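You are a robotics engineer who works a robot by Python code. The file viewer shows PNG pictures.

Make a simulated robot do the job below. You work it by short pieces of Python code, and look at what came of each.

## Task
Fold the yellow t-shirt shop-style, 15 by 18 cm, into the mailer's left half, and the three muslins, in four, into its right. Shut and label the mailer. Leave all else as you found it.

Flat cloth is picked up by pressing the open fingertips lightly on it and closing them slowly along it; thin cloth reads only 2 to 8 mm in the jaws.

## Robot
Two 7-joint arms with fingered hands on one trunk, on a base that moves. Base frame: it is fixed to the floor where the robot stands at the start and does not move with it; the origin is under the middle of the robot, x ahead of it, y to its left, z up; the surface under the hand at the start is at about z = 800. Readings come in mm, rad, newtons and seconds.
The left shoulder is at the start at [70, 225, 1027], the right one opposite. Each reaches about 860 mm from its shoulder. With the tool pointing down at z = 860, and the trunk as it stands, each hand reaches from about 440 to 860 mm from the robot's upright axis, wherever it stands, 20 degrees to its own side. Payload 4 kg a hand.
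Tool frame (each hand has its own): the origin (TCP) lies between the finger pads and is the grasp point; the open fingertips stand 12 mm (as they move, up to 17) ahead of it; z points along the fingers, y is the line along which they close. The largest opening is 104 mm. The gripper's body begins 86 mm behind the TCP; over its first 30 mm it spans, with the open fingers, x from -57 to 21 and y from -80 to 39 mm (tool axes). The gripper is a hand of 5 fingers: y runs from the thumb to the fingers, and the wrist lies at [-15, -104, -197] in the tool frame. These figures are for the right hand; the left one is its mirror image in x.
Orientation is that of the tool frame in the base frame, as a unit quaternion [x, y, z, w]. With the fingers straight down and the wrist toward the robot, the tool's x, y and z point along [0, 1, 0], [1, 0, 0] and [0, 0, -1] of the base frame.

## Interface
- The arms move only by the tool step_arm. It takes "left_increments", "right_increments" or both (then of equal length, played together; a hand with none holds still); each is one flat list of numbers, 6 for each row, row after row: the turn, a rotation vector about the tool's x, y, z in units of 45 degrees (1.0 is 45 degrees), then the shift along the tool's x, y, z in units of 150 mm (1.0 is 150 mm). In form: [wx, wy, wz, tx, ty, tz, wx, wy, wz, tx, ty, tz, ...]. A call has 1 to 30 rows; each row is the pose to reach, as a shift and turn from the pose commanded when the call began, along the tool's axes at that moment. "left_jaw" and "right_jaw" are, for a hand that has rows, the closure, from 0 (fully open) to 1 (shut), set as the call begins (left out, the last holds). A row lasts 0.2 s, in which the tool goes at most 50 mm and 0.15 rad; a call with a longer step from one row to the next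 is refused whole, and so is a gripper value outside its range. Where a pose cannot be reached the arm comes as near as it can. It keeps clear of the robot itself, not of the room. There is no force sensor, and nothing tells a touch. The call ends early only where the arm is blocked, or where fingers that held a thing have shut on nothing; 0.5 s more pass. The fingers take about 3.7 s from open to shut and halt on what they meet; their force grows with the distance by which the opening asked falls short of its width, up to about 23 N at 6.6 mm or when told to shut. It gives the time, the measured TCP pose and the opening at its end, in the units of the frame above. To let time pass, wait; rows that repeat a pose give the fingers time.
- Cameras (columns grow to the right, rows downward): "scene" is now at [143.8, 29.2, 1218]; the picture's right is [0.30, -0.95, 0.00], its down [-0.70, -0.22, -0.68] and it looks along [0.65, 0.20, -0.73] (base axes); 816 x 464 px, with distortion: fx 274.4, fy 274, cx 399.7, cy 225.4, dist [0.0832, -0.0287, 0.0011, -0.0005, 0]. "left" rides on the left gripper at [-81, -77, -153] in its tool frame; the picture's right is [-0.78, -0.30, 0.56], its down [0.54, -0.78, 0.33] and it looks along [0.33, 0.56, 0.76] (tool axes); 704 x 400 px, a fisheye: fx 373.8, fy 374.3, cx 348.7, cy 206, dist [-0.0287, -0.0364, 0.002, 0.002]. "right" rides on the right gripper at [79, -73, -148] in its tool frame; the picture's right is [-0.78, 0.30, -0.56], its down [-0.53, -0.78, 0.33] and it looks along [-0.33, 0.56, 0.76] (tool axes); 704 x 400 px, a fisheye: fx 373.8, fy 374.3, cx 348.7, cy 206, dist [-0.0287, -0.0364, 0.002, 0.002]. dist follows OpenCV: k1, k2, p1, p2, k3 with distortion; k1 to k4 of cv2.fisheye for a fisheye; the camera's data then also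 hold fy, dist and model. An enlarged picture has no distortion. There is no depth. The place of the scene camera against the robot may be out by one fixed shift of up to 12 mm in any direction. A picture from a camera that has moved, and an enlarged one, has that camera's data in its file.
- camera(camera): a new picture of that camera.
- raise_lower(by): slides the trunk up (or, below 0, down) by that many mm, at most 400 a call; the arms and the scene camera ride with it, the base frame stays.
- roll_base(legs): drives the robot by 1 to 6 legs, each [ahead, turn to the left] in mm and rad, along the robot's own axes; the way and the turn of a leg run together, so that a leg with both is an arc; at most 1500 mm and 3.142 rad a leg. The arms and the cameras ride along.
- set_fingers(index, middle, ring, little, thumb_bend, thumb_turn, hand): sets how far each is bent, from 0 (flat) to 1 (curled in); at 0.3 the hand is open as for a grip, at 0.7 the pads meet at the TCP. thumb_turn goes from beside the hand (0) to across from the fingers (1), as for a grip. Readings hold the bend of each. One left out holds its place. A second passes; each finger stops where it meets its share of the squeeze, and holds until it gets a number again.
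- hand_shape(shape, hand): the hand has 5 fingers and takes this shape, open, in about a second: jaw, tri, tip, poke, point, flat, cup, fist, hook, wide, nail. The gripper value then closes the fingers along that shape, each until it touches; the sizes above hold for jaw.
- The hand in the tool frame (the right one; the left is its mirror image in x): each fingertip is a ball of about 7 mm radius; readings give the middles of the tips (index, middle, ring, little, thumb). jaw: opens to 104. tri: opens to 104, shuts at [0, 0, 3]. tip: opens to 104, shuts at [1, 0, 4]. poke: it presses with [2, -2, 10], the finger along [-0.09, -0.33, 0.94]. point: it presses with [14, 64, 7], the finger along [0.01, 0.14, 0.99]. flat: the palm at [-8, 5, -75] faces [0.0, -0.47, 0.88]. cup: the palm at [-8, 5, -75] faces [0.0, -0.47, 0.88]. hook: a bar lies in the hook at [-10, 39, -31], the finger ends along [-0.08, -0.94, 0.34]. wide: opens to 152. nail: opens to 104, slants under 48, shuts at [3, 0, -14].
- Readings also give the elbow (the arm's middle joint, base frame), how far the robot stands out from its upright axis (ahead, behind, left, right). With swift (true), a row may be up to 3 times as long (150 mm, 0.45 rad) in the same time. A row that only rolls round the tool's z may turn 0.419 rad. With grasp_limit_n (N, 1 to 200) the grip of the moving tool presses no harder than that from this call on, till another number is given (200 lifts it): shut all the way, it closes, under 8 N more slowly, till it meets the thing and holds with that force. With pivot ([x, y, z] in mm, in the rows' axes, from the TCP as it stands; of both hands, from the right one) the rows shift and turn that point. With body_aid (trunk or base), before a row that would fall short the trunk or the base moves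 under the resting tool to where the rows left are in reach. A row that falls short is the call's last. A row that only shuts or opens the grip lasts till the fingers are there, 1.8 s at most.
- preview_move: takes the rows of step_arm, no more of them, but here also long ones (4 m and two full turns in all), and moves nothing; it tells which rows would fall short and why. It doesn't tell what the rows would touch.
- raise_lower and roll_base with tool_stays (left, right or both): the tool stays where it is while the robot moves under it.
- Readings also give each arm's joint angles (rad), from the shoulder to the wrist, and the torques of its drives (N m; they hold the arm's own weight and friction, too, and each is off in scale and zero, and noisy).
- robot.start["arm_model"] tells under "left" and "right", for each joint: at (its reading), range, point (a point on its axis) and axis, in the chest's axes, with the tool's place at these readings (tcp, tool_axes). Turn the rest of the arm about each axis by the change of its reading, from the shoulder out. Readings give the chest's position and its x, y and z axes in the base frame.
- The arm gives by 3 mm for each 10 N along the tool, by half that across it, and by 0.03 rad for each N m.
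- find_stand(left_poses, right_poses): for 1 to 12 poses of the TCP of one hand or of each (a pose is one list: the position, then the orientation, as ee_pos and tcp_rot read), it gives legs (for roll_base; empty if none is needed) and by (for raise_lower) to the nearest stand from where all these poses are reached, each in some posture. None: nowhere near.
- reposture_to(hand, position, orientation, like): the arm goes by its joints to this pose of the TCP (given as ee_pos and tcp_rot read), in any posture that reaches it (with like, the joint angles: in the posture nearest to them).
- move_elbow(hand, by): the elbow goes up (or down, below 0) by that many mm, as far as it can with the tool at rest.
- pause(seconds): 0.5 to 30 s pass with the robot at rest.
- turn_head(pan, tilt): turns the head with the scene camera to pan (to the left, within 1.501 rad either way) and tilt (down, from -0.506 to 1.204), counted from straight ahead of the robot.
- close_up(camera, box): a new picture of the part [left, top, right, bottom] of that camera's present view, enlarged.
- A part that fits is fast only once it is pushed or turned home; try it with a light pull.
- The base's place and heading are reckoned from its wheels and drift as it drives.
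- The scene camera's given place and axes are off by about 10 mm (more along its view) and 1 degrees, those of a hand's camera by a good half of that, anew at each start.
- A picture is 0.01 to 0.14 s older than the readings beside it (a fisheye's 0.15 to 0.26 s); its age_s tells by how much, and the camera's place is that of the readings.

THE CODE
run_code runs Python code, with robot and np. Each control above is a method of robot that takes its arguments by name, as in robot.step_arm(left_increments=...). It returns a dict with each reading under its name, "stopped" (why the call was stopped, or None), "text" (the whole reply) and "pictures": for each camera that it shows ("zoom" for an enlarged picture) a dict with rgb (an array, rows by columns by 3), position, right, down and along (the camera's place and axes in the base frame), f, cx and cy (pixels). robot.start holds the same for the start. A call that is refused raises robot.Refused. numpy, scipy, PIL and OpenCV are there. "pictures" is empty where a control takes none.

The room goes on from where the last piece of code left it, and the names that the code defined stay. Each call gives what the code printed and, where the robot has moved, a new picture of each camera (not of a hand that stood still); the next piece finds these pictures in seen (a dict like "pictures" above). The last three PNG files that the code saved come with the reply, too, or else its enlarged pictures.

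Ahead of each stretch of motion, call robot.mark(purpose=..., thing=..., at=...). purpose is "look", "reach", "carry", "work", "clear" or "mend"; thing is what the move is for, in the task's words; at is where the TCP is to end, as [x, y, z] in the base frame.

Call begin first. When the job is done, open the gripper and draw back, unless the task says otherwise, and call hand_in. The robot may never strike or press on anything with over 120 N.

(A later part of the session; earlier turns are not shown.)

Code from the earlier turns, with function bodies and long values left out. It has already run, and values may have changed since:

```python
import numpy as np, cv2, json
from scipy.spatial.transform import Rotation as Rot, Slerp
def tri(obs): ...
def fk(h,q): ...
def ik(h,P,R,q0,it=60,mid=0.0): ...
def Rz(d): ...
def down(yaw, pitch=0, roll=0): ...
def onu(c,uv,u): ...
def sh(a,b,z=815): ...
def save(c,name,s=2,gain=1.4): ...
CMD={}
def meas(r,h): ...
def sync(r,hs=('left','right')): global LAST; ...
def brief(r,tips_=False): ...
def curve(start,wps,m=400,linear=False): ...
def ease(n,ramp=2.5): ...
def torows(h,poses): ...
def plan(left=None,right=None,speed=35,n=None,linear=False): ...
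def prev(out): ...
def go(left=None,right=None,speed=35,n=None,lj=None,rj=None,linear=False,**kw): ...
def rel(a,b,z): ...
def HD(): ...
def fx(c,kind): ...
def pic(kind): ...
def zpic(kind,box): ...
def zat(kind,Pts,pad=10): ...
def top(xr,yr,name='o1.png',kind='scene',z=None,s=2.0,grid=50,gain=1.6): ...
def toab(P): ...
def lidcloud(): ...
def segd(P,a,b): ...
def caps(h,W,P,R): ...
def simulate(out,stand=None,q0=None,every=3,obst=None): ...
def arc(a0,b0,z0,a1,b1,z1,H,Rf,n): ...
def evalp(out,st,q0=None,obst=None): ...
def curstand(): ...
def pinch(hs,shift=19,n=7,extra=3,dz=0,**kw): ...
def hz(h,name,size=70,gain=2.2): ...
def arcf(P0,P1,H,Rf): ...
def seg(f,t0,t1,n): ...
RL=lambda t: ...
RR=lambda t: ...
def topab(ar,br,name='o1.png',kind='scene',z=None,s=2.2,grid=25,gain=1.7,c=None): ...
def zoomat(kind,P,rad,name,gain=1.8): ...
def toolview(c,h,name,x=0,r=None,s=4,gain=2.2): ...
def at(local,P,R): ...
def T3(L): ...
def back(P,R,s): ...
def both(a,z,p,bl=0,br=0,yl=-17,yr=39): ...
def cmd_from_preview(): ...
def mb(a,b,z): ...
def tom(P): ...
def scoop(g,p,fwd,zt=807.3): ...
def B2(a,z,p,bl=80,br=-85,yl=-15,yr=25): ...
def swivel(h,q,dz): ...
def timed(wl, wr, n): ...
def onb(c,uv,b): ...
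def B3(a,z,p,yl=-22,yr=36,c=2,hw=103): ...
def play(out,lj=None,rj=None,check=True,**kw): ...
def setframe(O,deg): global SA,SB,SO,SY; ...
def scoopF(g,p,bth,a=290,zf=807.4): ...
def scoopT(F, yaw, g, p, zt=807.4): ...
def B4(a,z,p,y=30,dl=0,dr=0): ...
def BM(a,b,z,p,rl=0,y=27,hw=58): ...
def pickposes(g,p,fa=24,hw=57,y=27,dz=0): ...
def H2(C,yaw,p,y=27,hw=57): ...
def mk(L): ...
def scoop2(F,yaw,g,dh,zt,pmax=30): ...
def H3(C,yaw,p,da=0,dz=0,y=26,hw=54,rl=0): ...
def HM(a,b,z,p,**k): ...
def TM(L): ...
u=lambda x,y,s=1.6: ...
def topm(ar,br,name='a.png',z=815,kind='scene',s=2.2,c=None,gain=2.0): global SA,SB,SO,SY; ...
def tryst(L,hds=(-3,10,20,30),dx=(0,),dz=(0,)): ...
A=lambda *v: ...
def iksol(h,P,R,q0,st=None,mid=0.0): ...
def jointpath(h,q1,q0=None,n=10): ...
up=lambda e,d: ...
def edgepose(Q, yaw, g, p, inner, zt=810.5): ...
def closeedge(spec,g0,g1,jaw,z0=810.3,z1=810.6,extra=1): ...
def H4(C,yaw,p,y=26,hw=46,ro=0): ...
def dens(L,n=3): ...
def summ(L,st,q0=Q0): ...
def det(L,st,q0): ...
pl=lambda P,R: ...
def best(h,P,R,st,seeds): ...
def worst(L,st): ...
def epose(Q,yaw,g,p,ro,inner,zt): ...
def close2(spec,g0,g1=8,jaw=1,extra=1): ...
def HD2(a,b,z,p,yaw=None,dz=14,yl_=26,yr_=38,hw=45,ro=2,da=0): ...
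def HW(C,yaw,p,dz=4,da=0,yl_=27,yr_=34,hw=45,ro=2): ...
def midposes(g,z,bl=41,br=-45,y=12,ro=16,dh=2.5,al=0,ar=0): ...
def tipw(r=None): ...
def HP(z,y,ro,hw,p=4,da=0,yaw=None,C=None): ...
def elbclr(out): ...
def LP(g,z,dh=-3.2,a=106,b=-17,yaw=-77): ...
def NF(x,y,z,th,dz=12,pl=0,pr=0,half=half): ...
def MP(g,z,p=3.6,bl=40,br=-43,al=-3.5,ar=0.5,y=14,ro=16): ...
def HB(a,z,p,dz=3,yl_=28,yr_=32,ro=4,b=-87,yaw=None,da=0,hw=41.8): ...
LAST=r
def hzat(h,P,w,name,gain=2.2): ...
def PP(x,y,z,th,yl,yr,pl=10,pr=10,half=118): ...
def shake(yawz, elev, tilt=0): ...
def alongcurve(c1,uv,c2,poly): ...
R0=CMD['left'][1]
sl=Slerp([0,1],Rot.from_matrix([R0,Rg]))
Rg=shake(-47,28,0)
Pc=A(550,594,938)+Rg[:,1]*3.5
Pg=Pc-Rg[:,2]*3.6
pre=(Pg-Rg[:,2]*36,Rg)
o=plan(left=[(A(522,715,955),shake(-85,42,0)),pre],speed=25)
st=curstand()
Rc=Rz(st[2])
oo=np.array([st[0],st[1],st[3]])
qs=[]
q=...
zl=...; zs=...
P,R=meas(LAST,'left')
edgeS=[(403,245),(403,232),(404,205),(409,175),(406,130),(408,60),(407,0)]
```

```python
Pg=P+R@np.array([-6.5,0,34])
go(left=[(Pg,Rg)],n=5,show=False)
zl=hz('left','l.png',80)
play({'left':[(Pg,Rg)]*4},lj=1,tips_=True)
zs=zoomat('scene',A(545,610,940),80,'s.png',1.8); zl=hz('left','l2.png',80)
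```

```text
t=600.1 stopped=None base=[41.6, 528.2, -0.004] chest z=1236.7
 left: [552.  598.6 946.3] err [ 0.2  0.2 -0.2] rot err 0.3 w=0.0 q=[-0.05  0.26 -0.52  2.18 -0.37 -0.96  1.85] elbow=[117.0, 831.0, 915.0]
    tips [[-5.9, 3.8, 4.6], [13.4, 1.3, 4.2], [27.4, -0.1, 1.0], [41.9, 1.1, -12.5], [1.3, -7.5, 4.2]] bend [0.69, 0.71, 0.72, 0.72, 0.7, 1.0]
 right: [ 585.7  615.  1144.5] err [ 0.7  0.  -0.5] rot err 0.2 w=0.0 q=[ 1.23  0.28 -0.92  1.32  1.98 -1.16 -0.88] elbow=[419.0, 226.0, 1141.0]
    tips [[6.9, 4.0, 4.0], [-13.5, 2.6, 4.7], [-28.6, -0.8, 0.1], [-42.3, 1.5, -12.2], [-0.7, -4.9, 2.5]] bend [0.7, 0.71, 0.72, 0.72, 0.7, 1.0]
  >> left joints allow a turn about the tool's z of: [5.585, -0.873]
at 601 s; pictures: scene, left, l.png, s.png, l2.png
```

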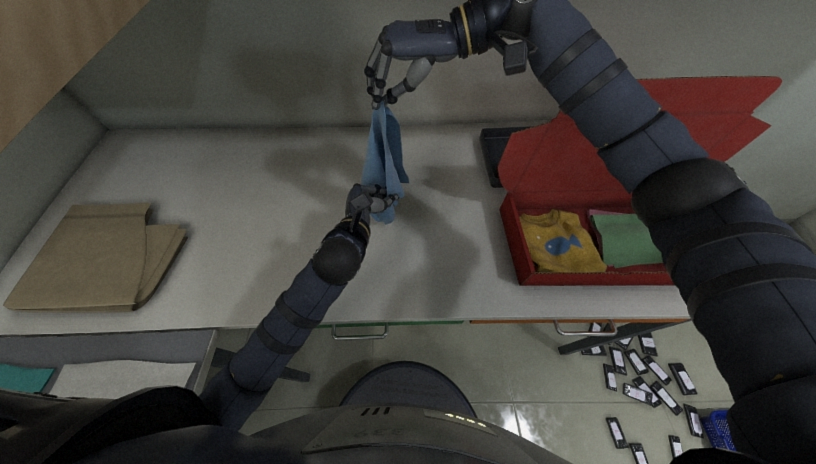

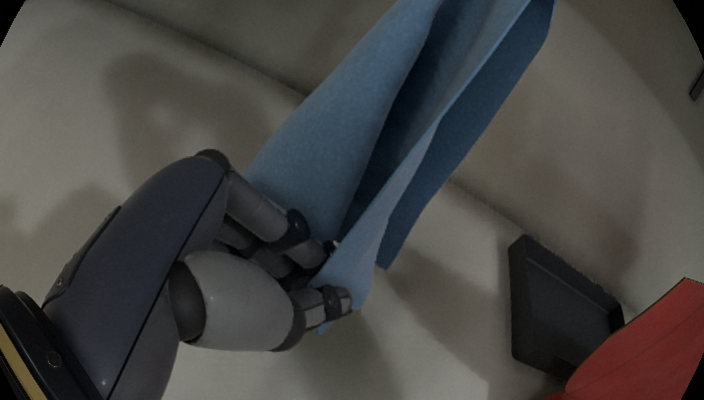

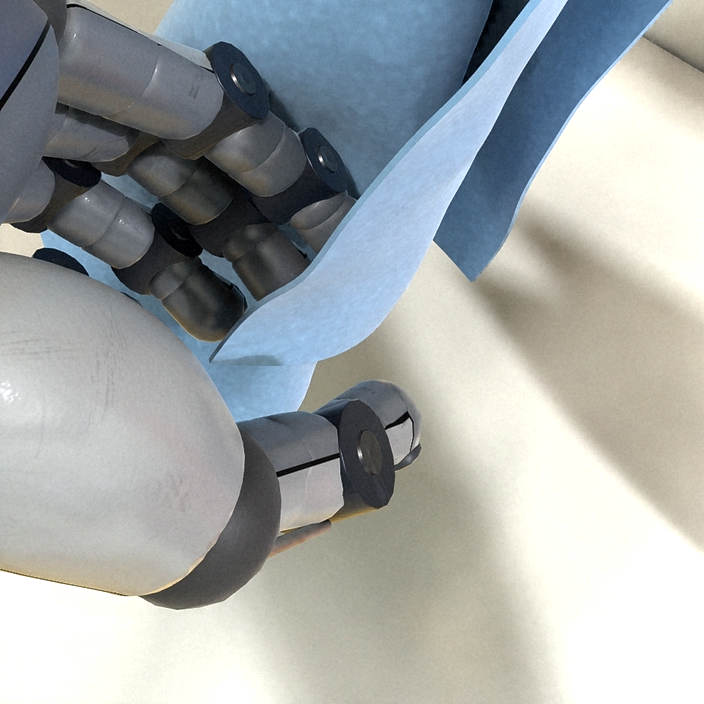

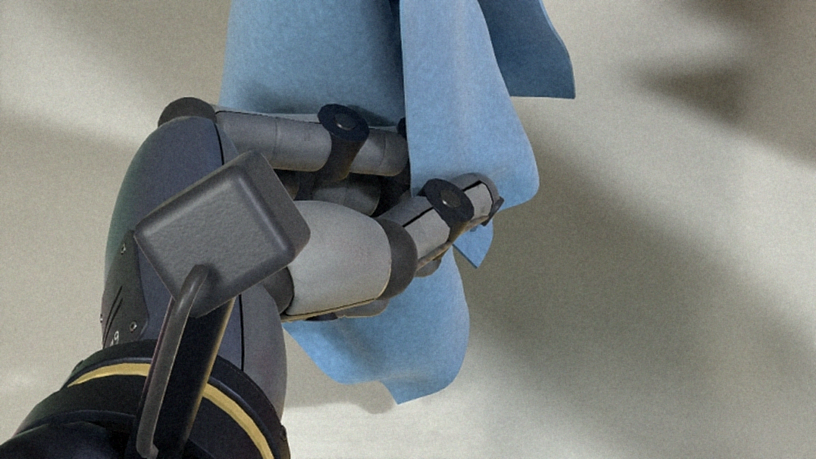

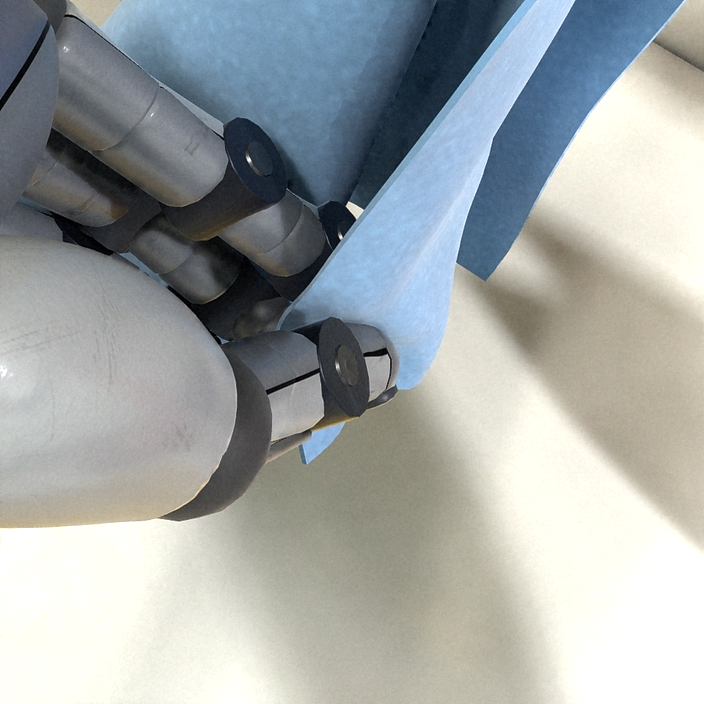

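```python
TH=-50; CC=np.array([570,622.]); DD=np.array([np.cos(np.radians(TH)),np.sin(np.radians(TH))])
def PB(s,z,p,half=99,yl=-55,yr=0,t=0,dz=0,ds=0):
    u=np.array([-DD[1],DD[0]]); c=CC+DD*s+u*t
    return (A(*(c+u*half+DD*ds/2),z+dz/2),down(yl,p,0)),(A(*(c-u*half-DD*ds/2),z-dz/2),down(yr,p,0))
End=PB(75,1085,33,half=97)
sl=Slerp([0,1],Rot.from_matrix([CMD['left'][1],End[0][1]])); sr=Slerp([0,1],Rot.from_matrix([CMD['right'][1],End[1][1]]))
wl=[(A(535,650,1005),sl(.3).as_matrix()),(A(595,690,1065),sl(.65).as_matrix()),End[0]]
wr=[(A(580,595,1140),sr(.3).as_matrix()),(A(560,550,1115),sr(.65).as_matrix()),End[1]]
o=timed(wl,wr,22)
print([round(np.linalg.norm(a[0]-b[0])) for a,b in zip(o['left'],o['right'])])
q=simulate(o); print(q); print(prev(o)[:200])
```

```text
[200, 194, 185, 175, 167, 159, 153, 147, 141, 138, 137, 140, 146, 153, 159, 165, 170, 175, 181, 188, 192, 194]
 2 | l e0 m0.25(q4) elb[118. 875. 929.] clr 207 upper-cab | r e0 m0.76(q2) elb[ 409.  202. 1132.] clr 84 fore-lid | arms 137 palm-fing
 5 | l e0 m0.18(q4) elb[135. 949. 971.] clr 183 wrist-cab | r e0 m0.77(q4) elb[ 394.  164. 1134.] clr 113 fore-lid | arms 121 palm-fing
 8 | l e0 m0.19(q4) elb[ 160. 1010. 1034.] clr 131 fore-cab | r e0 m0.56(q4) elb[ 381.  143. 1131.] clr 149 fore-lid | arms 113 fing-fing
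11 | l e0 m0.32(q4) elb[ 196. 1046. 1106.] clr 81 fore-cab | r e0 m0.38(q4) elb[ 370.  143. 1106.] clr 174 wrist-lid | arms 113 fing-fing
14 | l e0 m0.50(q4) elb[ 238. 1052. 1167.] clr 41 fore-cab | r e0 m0.26(q4) elb[ 366.  158. 1083.] clr 164 upper-lid | arms 130 fing-fing
17 | l e0 m0.70(q4) elb[ 292. 1030. 1201.] clr 6 fore-cab | r e0 m0.21(q4) elb[ 370.  183. 1068.] clr 148 upper-lid | arms 143 fing-fing
20 | l e0 m0.93(q4) elb[ 342.  987. 1180.] clr 10 upper-cab | r e0 m0.17(q6) elb[ 371.  209. 1053.] clr 133 upper-lid | arms 136 cam-cam
21 | l e0 m0.94(q5) elb[ 346.  983. 1179.] clr 11 upper-cab | r e0 m0.15(q6) elb[ 370.  212. 1051.] clr 131 upper-lid | arms 136 cam-cam
{'left': array([ 1.302,  0.83 , -1.309,  1.566,  1.918, -0.475, -0.564]), 'right': array([ 0.921,  0.332, -1.154,  2.285, -0.149, -1.856,  1.129])}
every row is in reach
left fingertips at the last pose, as now bent (base frame): [[691.0, 619.0, 1083.0], [705.0, 632.0, 1082.0], [716.0, 643.0, 1084.0], [723.0, 656.0, 1096.0], [691.0, 631.0, 1078.0
at 601 s; pictures: scene
```

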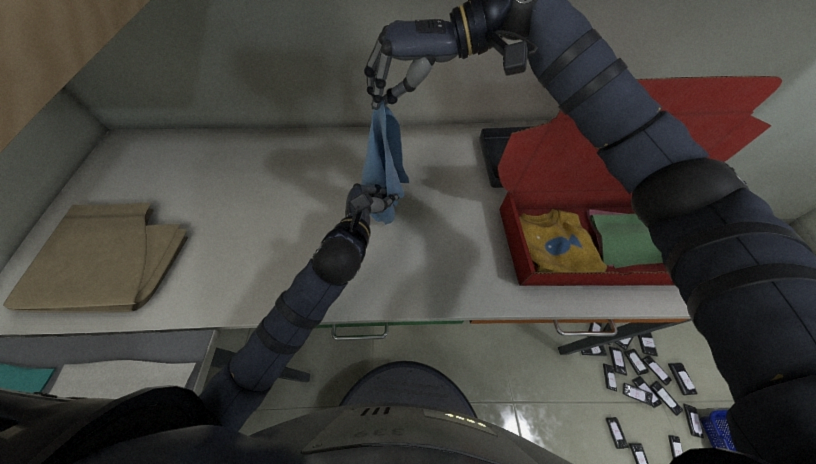

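```python
for yl,pl in ((-30,30),(-20,30),(-25,15)):
    End=list(PB(75,1080,36,half=97,yl=yl,yr=5)); End[0]=(End[0][0],down(yl,pl,0))
    sl=Slerp([0,1],Rot.from_matrix([CMD['left'][1],End[0][1]])); sr=Slerp([0,1],Rot.from_matrix([CMD['right'][1],End[1][1]]))
    wl=[(A(545,648,1000),sl(.3).as_matrix()),(A(610,680,1055),sl(.65).as_matrix()),End[0]]
    wr=[(A(580,590,1138),sr(.3).as_matrix()),(A(560,545,1112),sr(.65).as_matrix()),End[1]]
    o=timed(wl,wr,20); print(yl,pl); q=simulate(o,every=5); print(q)
```

```text
-30 30
 4 | l e0 m0.20(q4) elb[143. 911. 947.] clr 198 wrist-cab | r e0 m0.82(q4) elb[ 394.  169. 1129.] clr 103 fore-lid | arms 121 palm-fing
 9 | l e0 m0.22(q4) elb[ 202.  989. 1022.] clr 115 fore-cab | r e0 m0.43(q4) elb[ 365.  132. 1109.] clr 157 wrist-lid | arms 111 palm-fing
14 | l e0 m0.45(q4) elb[ 274.  998. 1081.] clr 65 fore-cab | r e0 m0.21(q4) elb[ 349.  158. 1058.] clr 147 upper-lid | arms 107 cam-palm
19 | l e0 m0.69(q4) elb[ 340.  957. 1107.] clr 57 fore-cab | r e0 m0.19(q4) elb[ 344.  200. 1025.] clr 119 upper-lid | arms 81 cam-palm
{'left': array([ 1.   ,  0.718, -0.925,  1.823,  0.707, -0.818,  0.515]), 'right': array([ 0.801,  0.37 , -1.093,  2.321, -0.22 , -1.699,  1.036])}
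-20 30
 4 | l e0 m0.19(q4) elb[144. 900. 942.] clr 201 wrist-cab | r e0 m0.82(q4) elb[ 394.  169. 1129.] clr 103 fore-lid | arms 121 palm-fing
 9 | l e0 m0.20(q4) elb[ 207.  968. 1003.] clr 124 fore-cab | r e0 m0.43(q4) elb[ 365.  132. 1109.] clr 157 wrist-lid | arms 109 palm-fing
14 | l e0 m0.41(q4) elb[ 280.  973. 1054.] clr 82 fore-cab | r e0 m0.21(q4) elb[ 349.  158. 1058.] clr 147 upper-lid | arms 85 cam-palm
19 | l e0 m0.63(q4) elb[ 344.  933. 1080.] clr 80 fore-cab | r e0 m0.19(q4) elb[ 344.  200. 1025.] clr 119 upper-lid | arms 54 cam-palm
{'left': array([ 0.921,  0.623, -0.838,  1.88 ,  0.451, -1.021,  0.678]), 'right': array([ 0.801,  0.37 , -1.093,  2.321, -0.22 , -1.699,  1.036])}
-25 15
 4 | l e0 m0.19(q4) elb[156. 912. 950.] clr 189 wrist-cab | r e0 m0.82(q4) elb[ 394.  169. 1129.] clr 103 fore-lid | arms 119 palm-fing
 9 | l e0 m0.24(q4) elb[ 228.  981. 1025.] clr 99 fore-cab | r e0 m0.43(q4) elb[ 365.  132. 1109.] clr 157 wrist-lid | arms 107 palm-fing
14 | l e0 m0.51(q4) elb[ 308.  971. 1080.] clr 51 fore-cab | r e0 m0.21(q4) elb[ 349.  158. 1058.] clr 147 upper-lid | arms 90 cam-palm
19 | l e0 m0.80(q4) elb[ 375.  918. 1116.] clr 52 fore-cab | r e0 m0.19(q4) elb[ 344.  200. 1025.] clr 119 upper-lid | arms 72 cam-palm
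{'left': array([ 1.088,  0.571, -0.867,  1.715,  0.792, -1.2  ,  0.463]), 'right': array([ 0.801,  0.37 , -1.093,  2.321, -0.22 , -1.699,  1.036])}
at 601 s; pictures: none, as the robot has not moved
```

```python
End=list(PB(75,1080,36,half=97,yl=-27,yr=5)); End[0]=(End[0][0],down(-27,30,0))
sl=Slerp([0,1],Rot.from_matrix([CMD['left'][1],End[0][1]])); sr=Slerp([0,1],Rot.from_matrix([CMD['right'][1],End[1][1]]))
wl=[(A(545,648,1000),sl(.3).as_matrix()),(A(610,680,1055),sl(.65).as_matrix()),End[0]]
wr=[(A(580,590,1138),sr(.3).as_matrix()),(A(560,545,1112),sr(.65).as_matrix()),End[1]]
o=timed(wl,wr,20)
robot.mark(purpose='work',thing='blue muslin',at=[float(v) for v in End[0][0]])
play({h:v[:13] for h,v in o.items()})
if LAST['left_elbow'][2]<1100: play({h:v[13:] for h,v in o.items()},tips_=True)
zs=zoomat('scene',A(620,565,950),170,'s.png',1.8); zl=hz('left','l.png',200); zr=hz('right','r.png',200)
```

```text
t=603.9 stopped=None base=[41.6, 528.2, -0.004] chest z=1236.2
 left: [ 614.6  680.1 1056.8] err [ 0.3  0.3 -0.2] rot err 0.3 w=0.0 q=[ 0.56  0.88 -0.63  2.17  0.41 -0.89  1.11] elbow=[247.0, 999.0, 1059.0]
 right: [ 559.3  542.4 1109.8] err [ 0.3 -0.  -0.5] rot err 0.2 w=0.0 q=[ 0.96  0.56 -1.    2.24  0.38 -1.13  0.81] elbow=[353.0, 141.0, 1079.0]
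  >> left joints allow a turn about the tool's z of: [0.524, -1.222] | right joints allow a turn about the tool's z of: [1.222, -4.014]
t=606.4 stopped=None base=[41.6, 528.2, -0.004] chest z=1236.1
 left: [ 692.8  626.8 1079.6] err [ 0.3 -0.1 -0.4] rot err 0.2 w=0.0 q=[ 0.99  0.7  -0.91  1.84  0.63 -0.88  0.58] elbow=[342.0, 952.0, 1101.0]
    tips [[-5.9, 3.8, 4.6], [13.3, 2.0, 4.6], [27.4, -0.1, 1.0], [41.9, 1.1, -12.5], [1.4, -5.8, 3.0]] bend [0.69, 0.71, 0.72, 0.72, 0.7, 1.0]
 right: [ 544.6  502.3 1080. ] err [ 0.7  0.1 -0. ] rot err 0.2 w=0.0 q=[ 0.83  0.38 -1.12  2.32 -0.2  -1.7   1.07] elbow=[349.0, 196.0, 1032.0]
    tips [[6.5, 4.7, 4.6], [-13.5, 1.1, 4.8], [-28.6, -0.8, 0.1], [-42.3, 1.5, -12.2], [0.5, -4.7, 3.7]] bend [0.68, 0.71, 0.72, 0.72, 0.7, 1.0]
  >> left joints allow a turn about the tool's z of: [3.316, -1.92] | right joints allow a turn about the tool's z of: [0.873, -5.061]
at 608 s; pictures: scene, right, left, s.png, l.png, r.png
```

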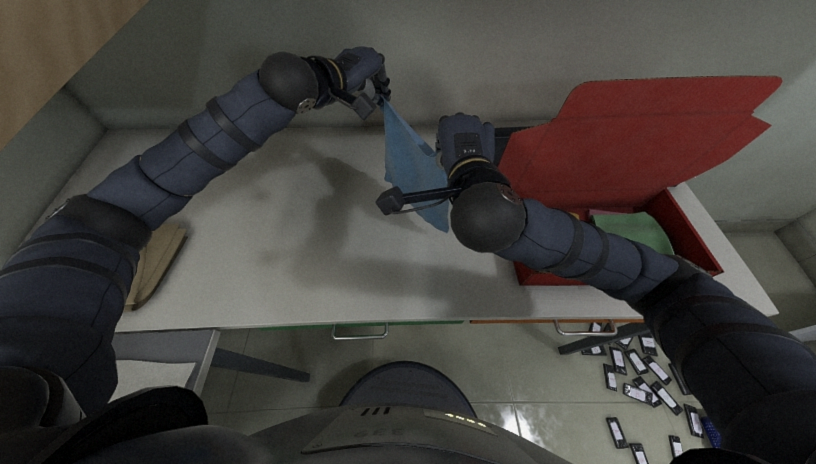

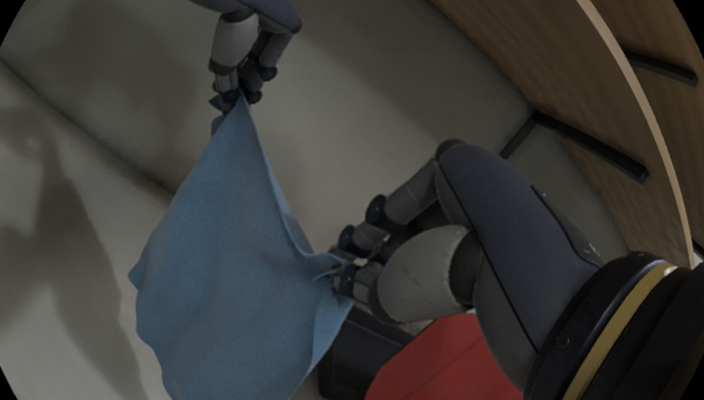

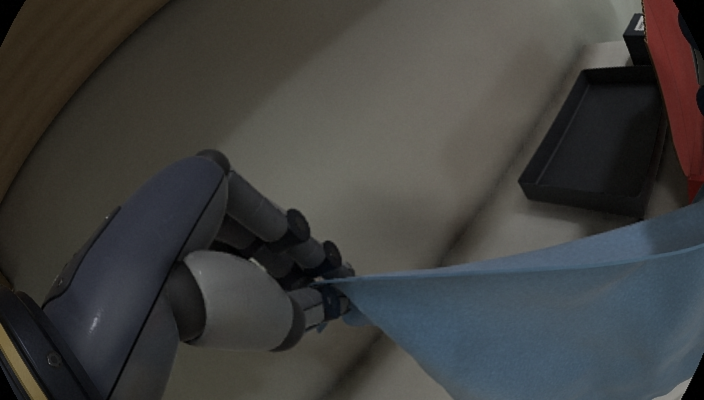

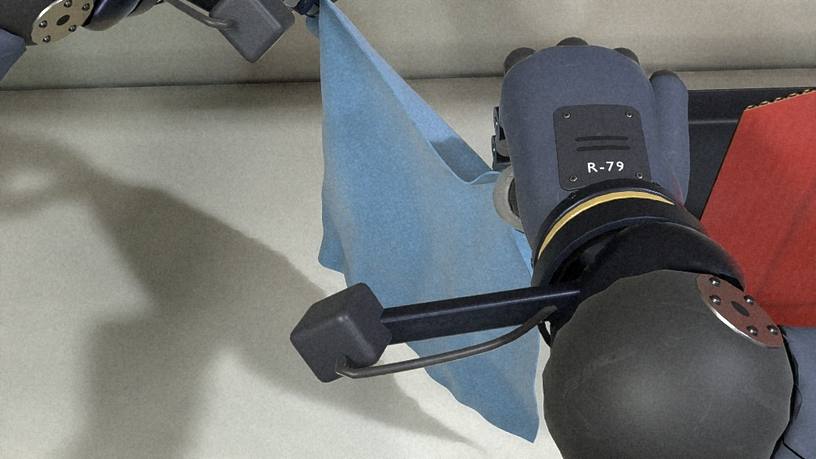

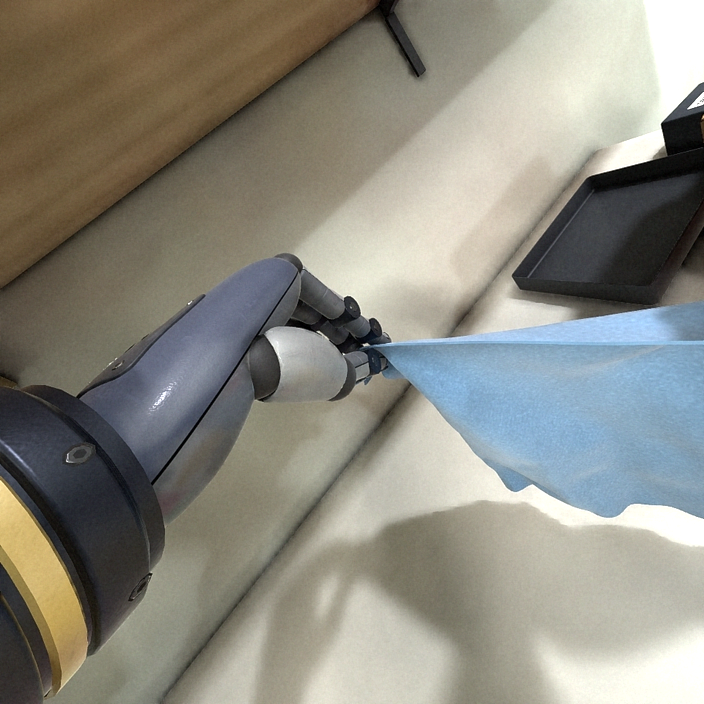

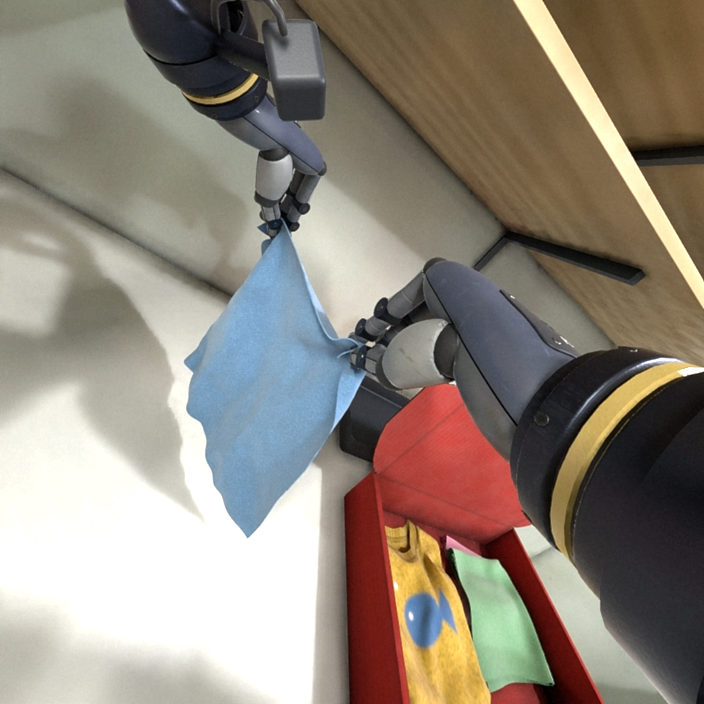

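```python
UU=np.array([-DD[1],DD[0]])
def st_(X): d=np.array(X[:2])-CC; return np.array([d@DD,d@UU,X[2]]).round(1)
for nm,ob in (('C4',[(zs,(320,262)),(zr,(185,362)),(zl,(516,491))]),('C3',[(zs,(533,442)),(zr,(248,537))])):
    X,e=tri(ob); print(nm,X.round(),np.round(e,1),'s,t,z',st_(X))
print([st_(CMD[h][0]) for h in ('left','right')])
zr2=hz('right','r.png',60); zl2=hzat('right',CMD['left'][0],35,'l.png')
```

```text
C4 [684. 636. 844.] [1.3 0.6 0.7] s,t,z [ 62.6  96.6 844.4]
C3 [532. 464. 838.] [0.3 0.3] s,t,z [  96.2 -130.7  837.8]
[array([  75.,   97., 1080.]), array([  75.,  -97., 1080.])]
at 608 s; pictures: r.png, l.png
```

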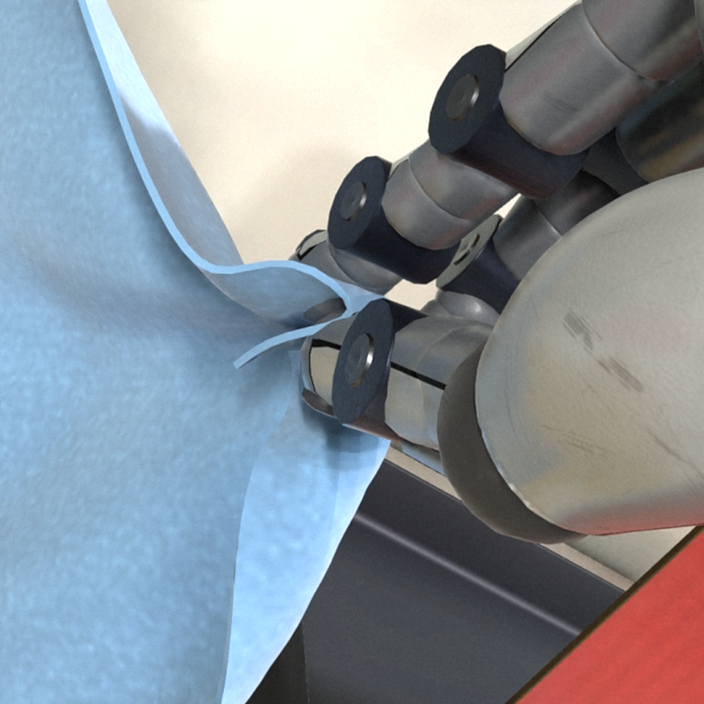

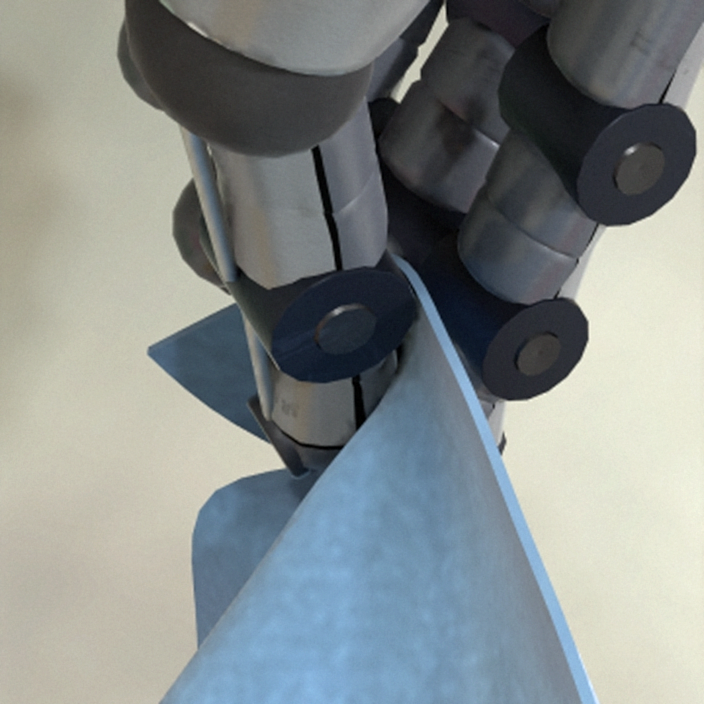

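```python
def PB2(s,z,pl,pr,yl,yr,half=101,t=0,dz=0,ds=0):
    a,b=PB(s,z,0,half=half,t=t,dz=dz,ds=ds); return (a[0],down(yl,pl,0)),(b[0],down(yr,pr,0))
W=[PB2(52,1042,29,34,-28,8,half=99,t=-3),PB2(0,1022,26,30,-32,12,t=-8),PB2(-45,995,22,22,-38,16,t=-12),PB2(-85,955,16,14,-42,20,t=-15),PB2(-98,930,12,10,-44,20,t=-15)]
o=timed([w[0] for w in W],[w[1] for w in W],17)
q=simulate(o,every=4); print(q); print(prev(o)[:200]); print(W[-1])
```

```text
3 | l e0 m0.63(q4) elb[ 317.  971. 1091.] clr 76 fore-cab | r e0 m0.19(q4) elb[ 326.  197. 1008.] clr 115 upper-lid | arms 79 cam-palm
 7 | l e0 m0.56(q4) elb[ 275. 1016. 1115.] clr 62 fore-cab | r e0 m0.19(q4) elb[312. 236. 981.] clr 103 upper-lid | arms 94 cam-palm
11 | l e0 m0.55(q4) elb[ 242. 1043. 1140.] clr 64 fore-cab | r e0 m0.25(q4) elb[289. 277. 958.] clr 104 upper-lid | arms 104 cam-palm
15 | l e0 m0.61(q4) elb[ 234. 1048. 1143.] clr 74 fore-cab | r e0 m0.29(q6) elb[264. 299. 943.] clr 118 upper-lid | arms 106 cam-palm
16 | l e0 m0.61(q4) elb[ 234. 1047. 1143.] clr 75 fore-cab | r e0 m0.29(q6) elb[263. 300. 942.] clr 119 upper-lid | arms 106 cam-palm
{'left': array([ 0.839,  1.153, -1.105,  1.901,  1.321, -0.605, -0.111]), 'right': array([ 0.45 ,  0.065, -1.197,  2.145, -0.188, -1.714,  0.849])}
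every row is in reach
left fingertips at the last pose, as now bent (base frame): [[573.0, 745.0, 926.0], [584.0, 760.0, 926.0], [593.0, 773.0, 929.0], [601.0, 784.0, 943.0], [570.0, 757.0, 926.0]]
ri
((array([572.887, 752.352, 930.   ]), array([[ 0.695,  0.704,  0.15 ],
       [ 0.719, -0.679, -0.144],
       [ 0.   ,  0.208, -0.978]])), (array([418.146, 622.509, 930.   ]), array([[-0.342,  0.925,  0.163],
       [ 0.94 ,  0.337,  0.059],
       [ 0.   ,  0.174, -0.985]])))
at 608 s; pictures: scene
```

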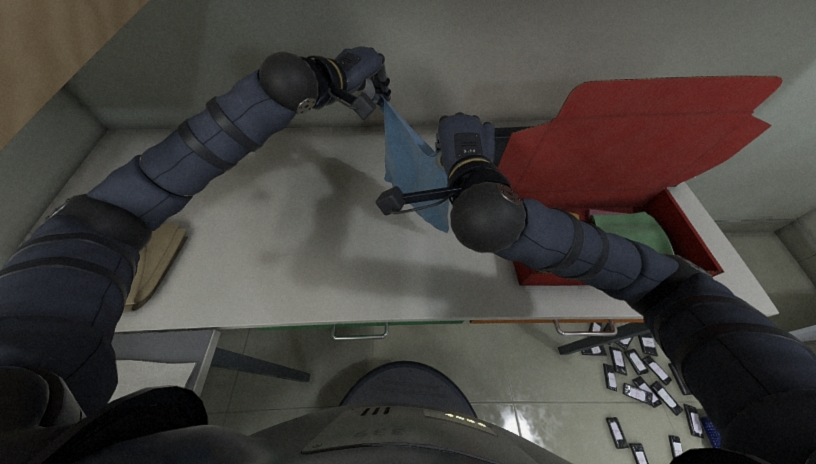

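```python
W=[PB2(52,1042,29,34,-28,7,half=99,t=-3),PB2(0,1022,26,30,-31,9,t=-8),PB2(-45,995,22,24,-35,12,t=-12),PB2(-85,955,16,17,-39,14,t=-15),PB2(-98,930,12,13,-41,14,t=-15)]
o=timed([w[0] for w in W],[w[1] for w in W],17); print(evalp(o,curstand())[:2])
play(o,tips_=True)
setframe(A(*CC,0),TH)   # a = s (laying direction), b = t
c=topab((-160,140),(-190,170),'o1.png',s=2.2)
topab((-160,140),(-190,170),'o2.png',s=2.2,kind='right',gain=2.2)
topab((-160,140),(-190,170),'o3.png',s=2.2,kind='left',gain=2.2)
```

```text
({'left': [0, (0.52, 4), (63, 'fore-cab')], 'right': [0, (0.19, 4), (101, 'upper-lid')]}, (73, 'cam-palm'))
t=611.9 stopped=None base=[41.6, 528.2, -0.004] chest z=1236.1
 left: [572.2 752.7 929.3] err [-0.7  0.3 -0.7] rot err 0.4 w=0.0 q=[ 0.8   1.15 -1.07  1.93  1.22 -0.61 -0.  ] elbow=[230.0, 1047.0, 1139.0]
    tips [[-5.9, 3.8, 4.6], [13.3, 2.0, 4.9], [27.4, -0.1, 1.0], [41.9, 1.1, -12.5], [1.4, -5.8, 3.0]] bend [0.69, 0.71, 0.72, 0.72, 0.7, 1.0]
 right: [419.  623.5 929.7] err [ 0.9  1.  -0.3] rot err 0.1 w=0.0 q=[ 0.61  0.09 -1.37  2.13 -0.19 -1.79  1.12] elbow=[303.0, 293.0, 967.0]
    tips [[6.3, 5.5, 5.5], [-13.5, 1.1, 4.8], [-28.6, -0.8, 0.1], [-42.3, 1.5, -12.2], [-0.6, -3.9, 3.7]] bend [0.67, 0.71, 0.72, 0.72, 0.7, 1.0]
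  >> left joints allow a turn about the tool's z of: [3.142, -2.618] | right joints allow a turn about the tool's z of: [0.349, -4.712]
at 612 s; pictures: scene, right, left, o1.png, o2.png, o3.png
```

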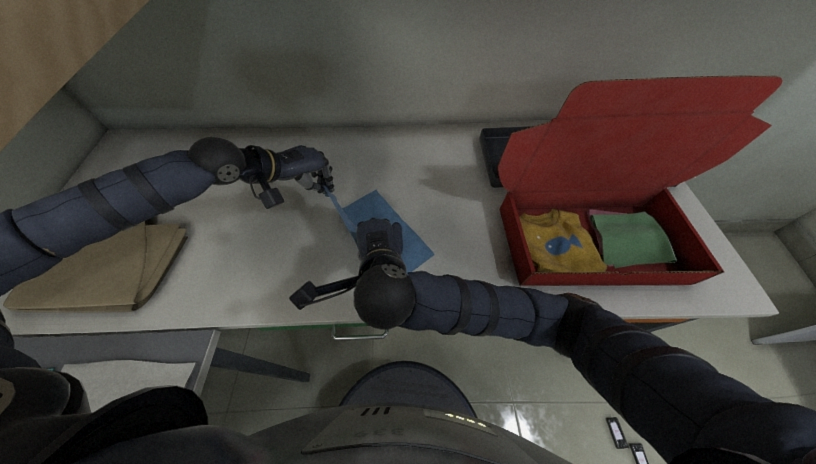

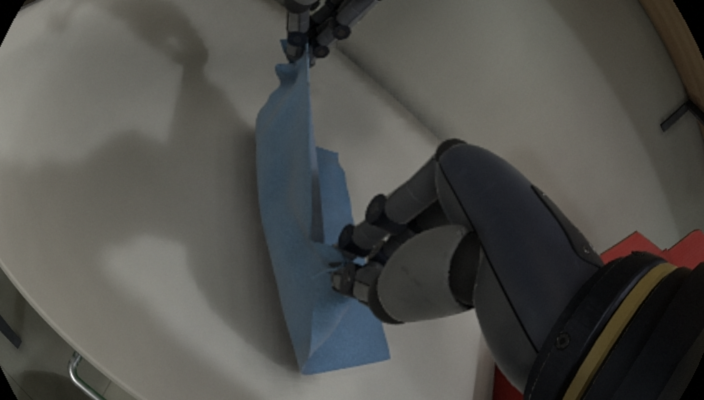

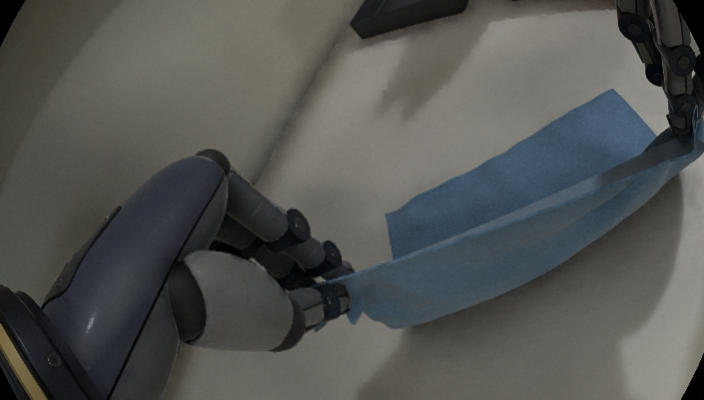

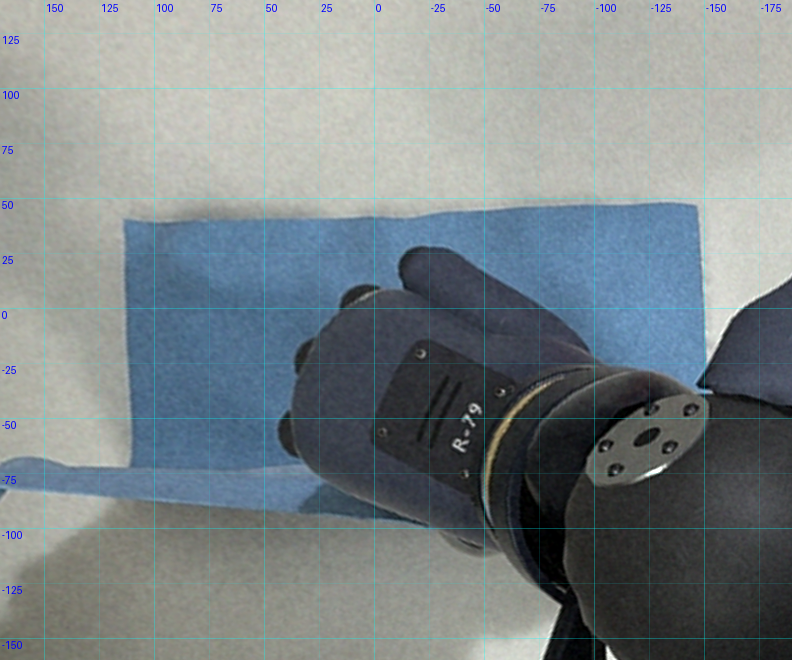

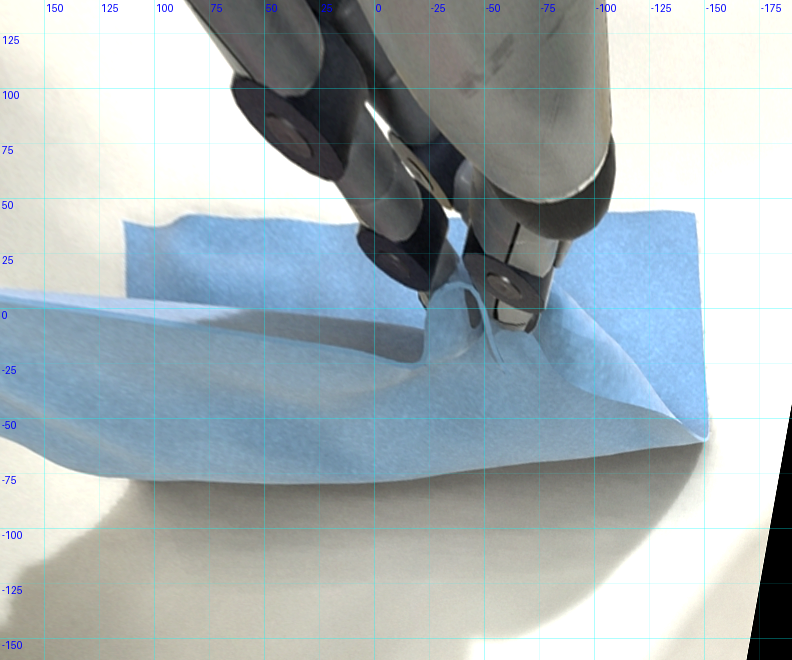

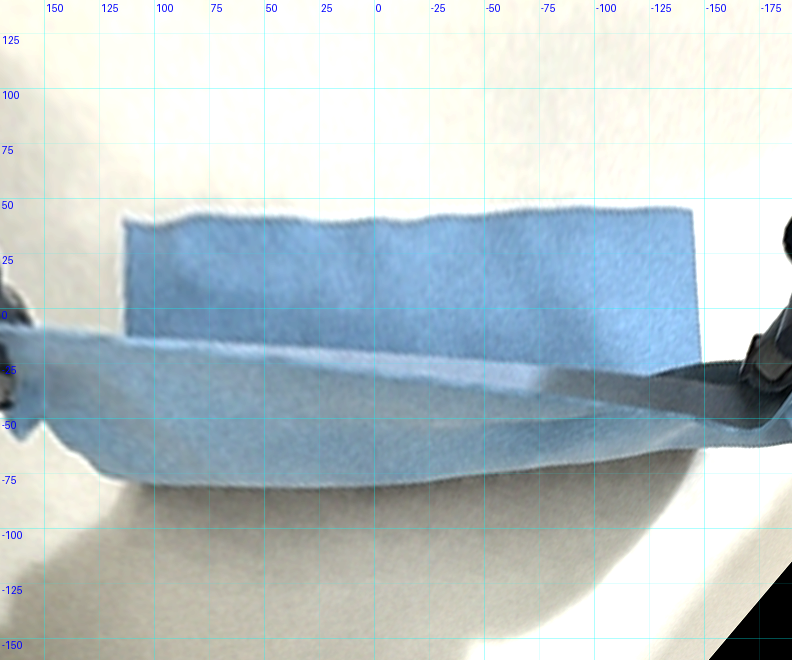

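```python
W=[PB2(-68,921,12,12,-43,12,t=-13,ds=-2),PB2(-30,904,10,10,-46,8,t=-12,ds=-4),PB2(2,874,7,7,-48,3,t=-11,ds=-5),PB2(20,836,4,4,-50,0,t=-11,ds=-6)]
o=timed([w[0] for w in W],[w[1] for w in W],12); print(evalp(o,curstand())[:2])
play(o,tips_=True)
c=topab((-160,140),(-190,170),'o1.png',s=2.2)
zl=hz('left','l.png',150); zr=hz('right','r.png',150)
```

```text
({'left': [0, (0.59, 4), (79, 'fore-cab')], 'right': [0, (0.22, 6), (97, 'upper-lid')]}, (85, 'cam-cam'))
t=614.6 stopped=None base=[41.6, 528.2, -0.004] chest z=1236.9
 left: [650.4 666.3 835.3] err [ 0.5 -0.5 -0.7] rot err 0.1 w=0.0 q=[ 0.92  0.67 -1.21  1.4   1.29 -0.72 -0.3 ] elbow=[336.0, 943.0, 1080.0]
    tips [[-6.4, 5.3, 5.1], [13.3, 2.0, 4.9], [27.4, -0.1, 1.0], [41.9, 1.1, -12.5], [0.9, -4.4, 2.8]] bend [0.69, 0.71, 0.72, 0.72, 0.7, 1.0]
 right: [499.1 534.  836. ] err [0.1 1.6 0. ] rot err 0.3 w=0.0 q=[ 0.55  0.28 -1.19  1.91 -0.05 -1.58  1.2 ] elbow=[286.0, 228.0, 966.0]
    tips [[6.3, 5.5, 5.5], [-13.5, 1.1, 4.8], [-28.6, -0.8, 0.1], [-42.3, 1.5, -12.2], [0.7, -4.1, 1.9]] bend [0.66, 0.71, 0.72, 0.72, 0.7, 1.0]
  >> left joints allow a turn about the tool's z of: [1.396, -3.142] | right joints allow a turn about the tool's z of: [0.873, -4.363]
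at 615 s; pictures: scene, right, left, o1.png, l.png, r.png
```

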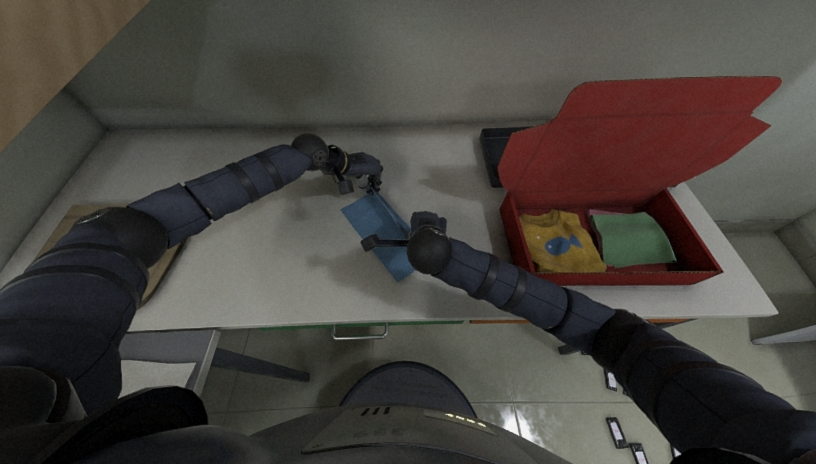

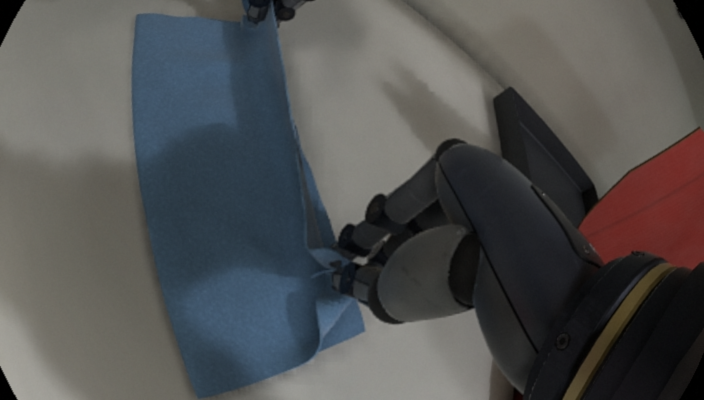

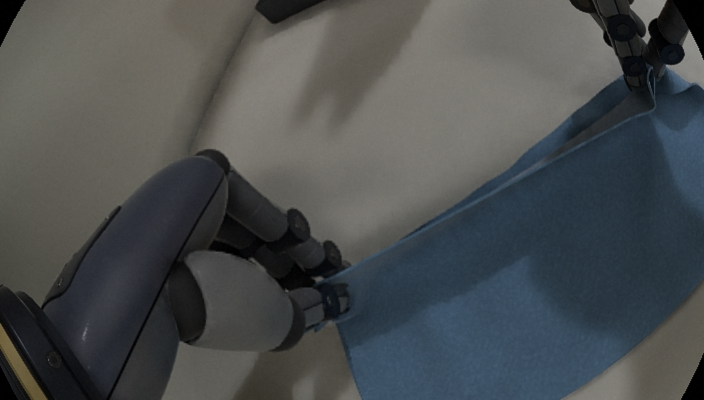

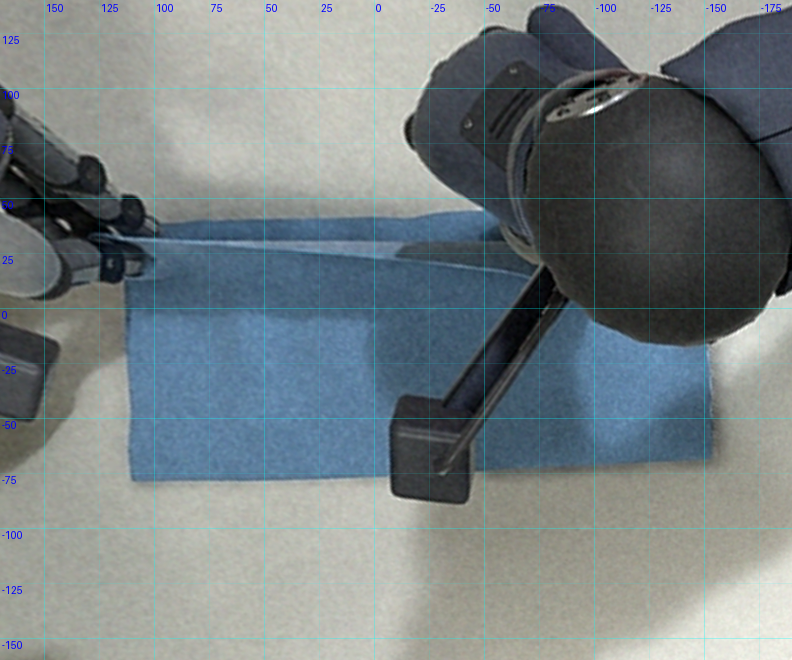

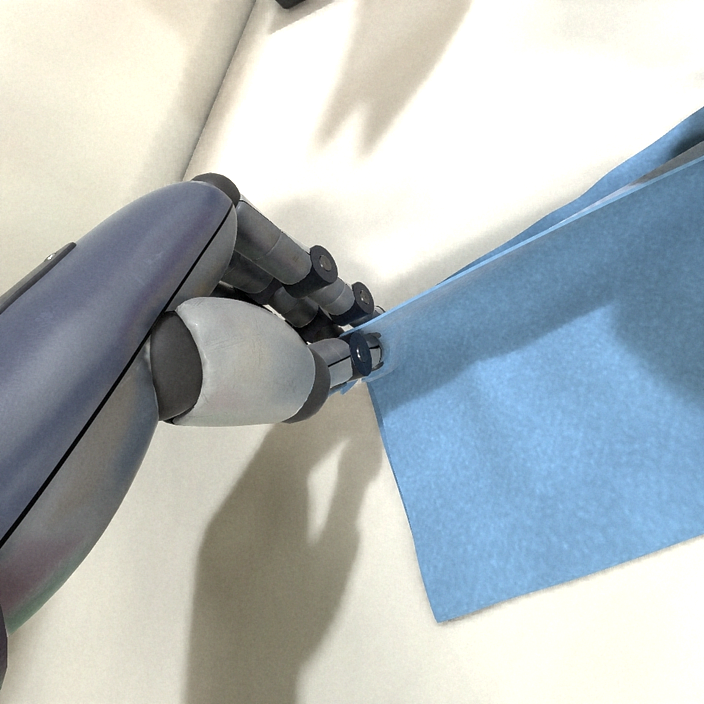

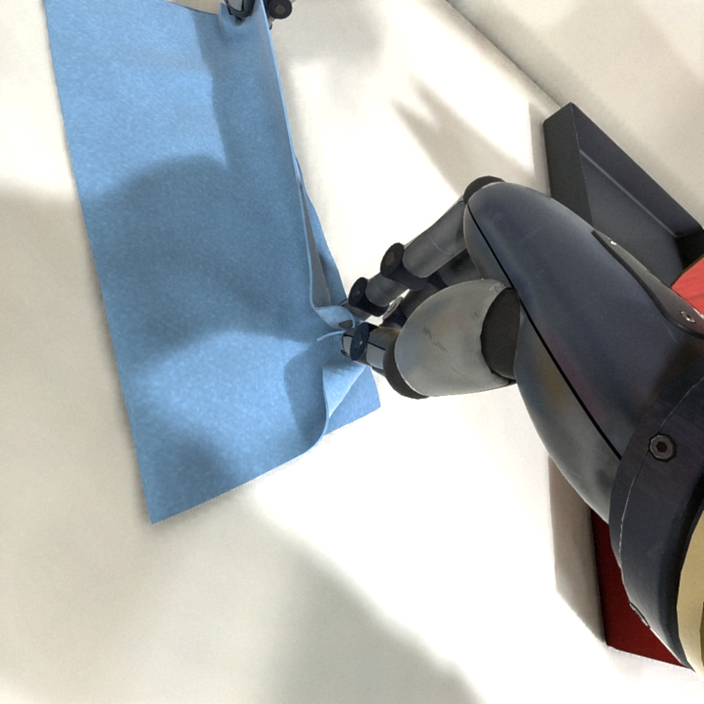

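```python
robot.mark(purpose='clear',thing='blue muslin',at=[float(v) for v in PB2(50,870,0,0,-50,0,t=-11)[0][0]])
rows=[PB2(s,z,p,p,-50,0,t=-11,ds=-6,half=h) for s,z,p,h in ((21,832,2,101),(22,830,0,101),(24,829,-2,101),(29,829,-3,102),(36,830,-3,104),(44,832,-3,107),(51,837,-2,110),(56,848,0,112),(58,862,1,113),(58,872,2,113))]
o=mk(rows); print(evalp(o,curstand())[:2])
play(o,lj=0.55,rj=0.55,tips_=True)
c=topab((-130,130),(-190,170),'o1.png',s=2.2)
zl=hz('left','l.png',170); zr=hz('right','r.png',170)
```

```text
({'left': [0, (0.93, 2), (69, 'upper-cab')], 'right': [0, (0.38, 6), (103, 'fore-lid')]}, (74, 'cam-cam'))
t=617.0 stopped=None base=[41.6, 528.2, -0.004] chest z=1236.3
 left: [683.9 645.2 872. ] err [ 0.4 -0.2  0. ] rot err 0.1 w=46.5 q=[ 1.03  0.56 -1.19  1.28  1.31 -0.85 -0.3 ] elbow=[367.0, 912.0, 1094.0]
    tips [[-6.2, 29.5, 4.2], [11.3, 31.2, 3.7], [26.5, 31.2, -0.6], [41.4, 32.8, -11.6], [0.3, -32.5, 2.9]] bend [0.52, 0.52, 0.52, 0.52, 0.52, 1.0]
 right: [514.4 495.7 872.2] err [0.2 0.1 0.2] rot err 0.3 w=47.2 q=[ 0.6   0.37 -1.09  2.    0.09 -1.63  1.13] elbow=[297.0, 200.0, 982.0]
    tips [[6.3, 30.9, 4.1], [-11.1, 30.2, 4.5], [-28.2, 31.1, -0.5], [-43.0, 33.0, -12.0], [0.1, -31.1, 2.6]] bend [0.52, 0.52, 0.52, 0.52, 0.52, 1.0]
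  >> left joints allow a turn about the tool's z of: [1.047, -2.793] | right joints allow a turn about the tool's z of: [0.698, -4.189]
at 617 s; pictures: scene, right, left, o1.png, l.png, r.png
```

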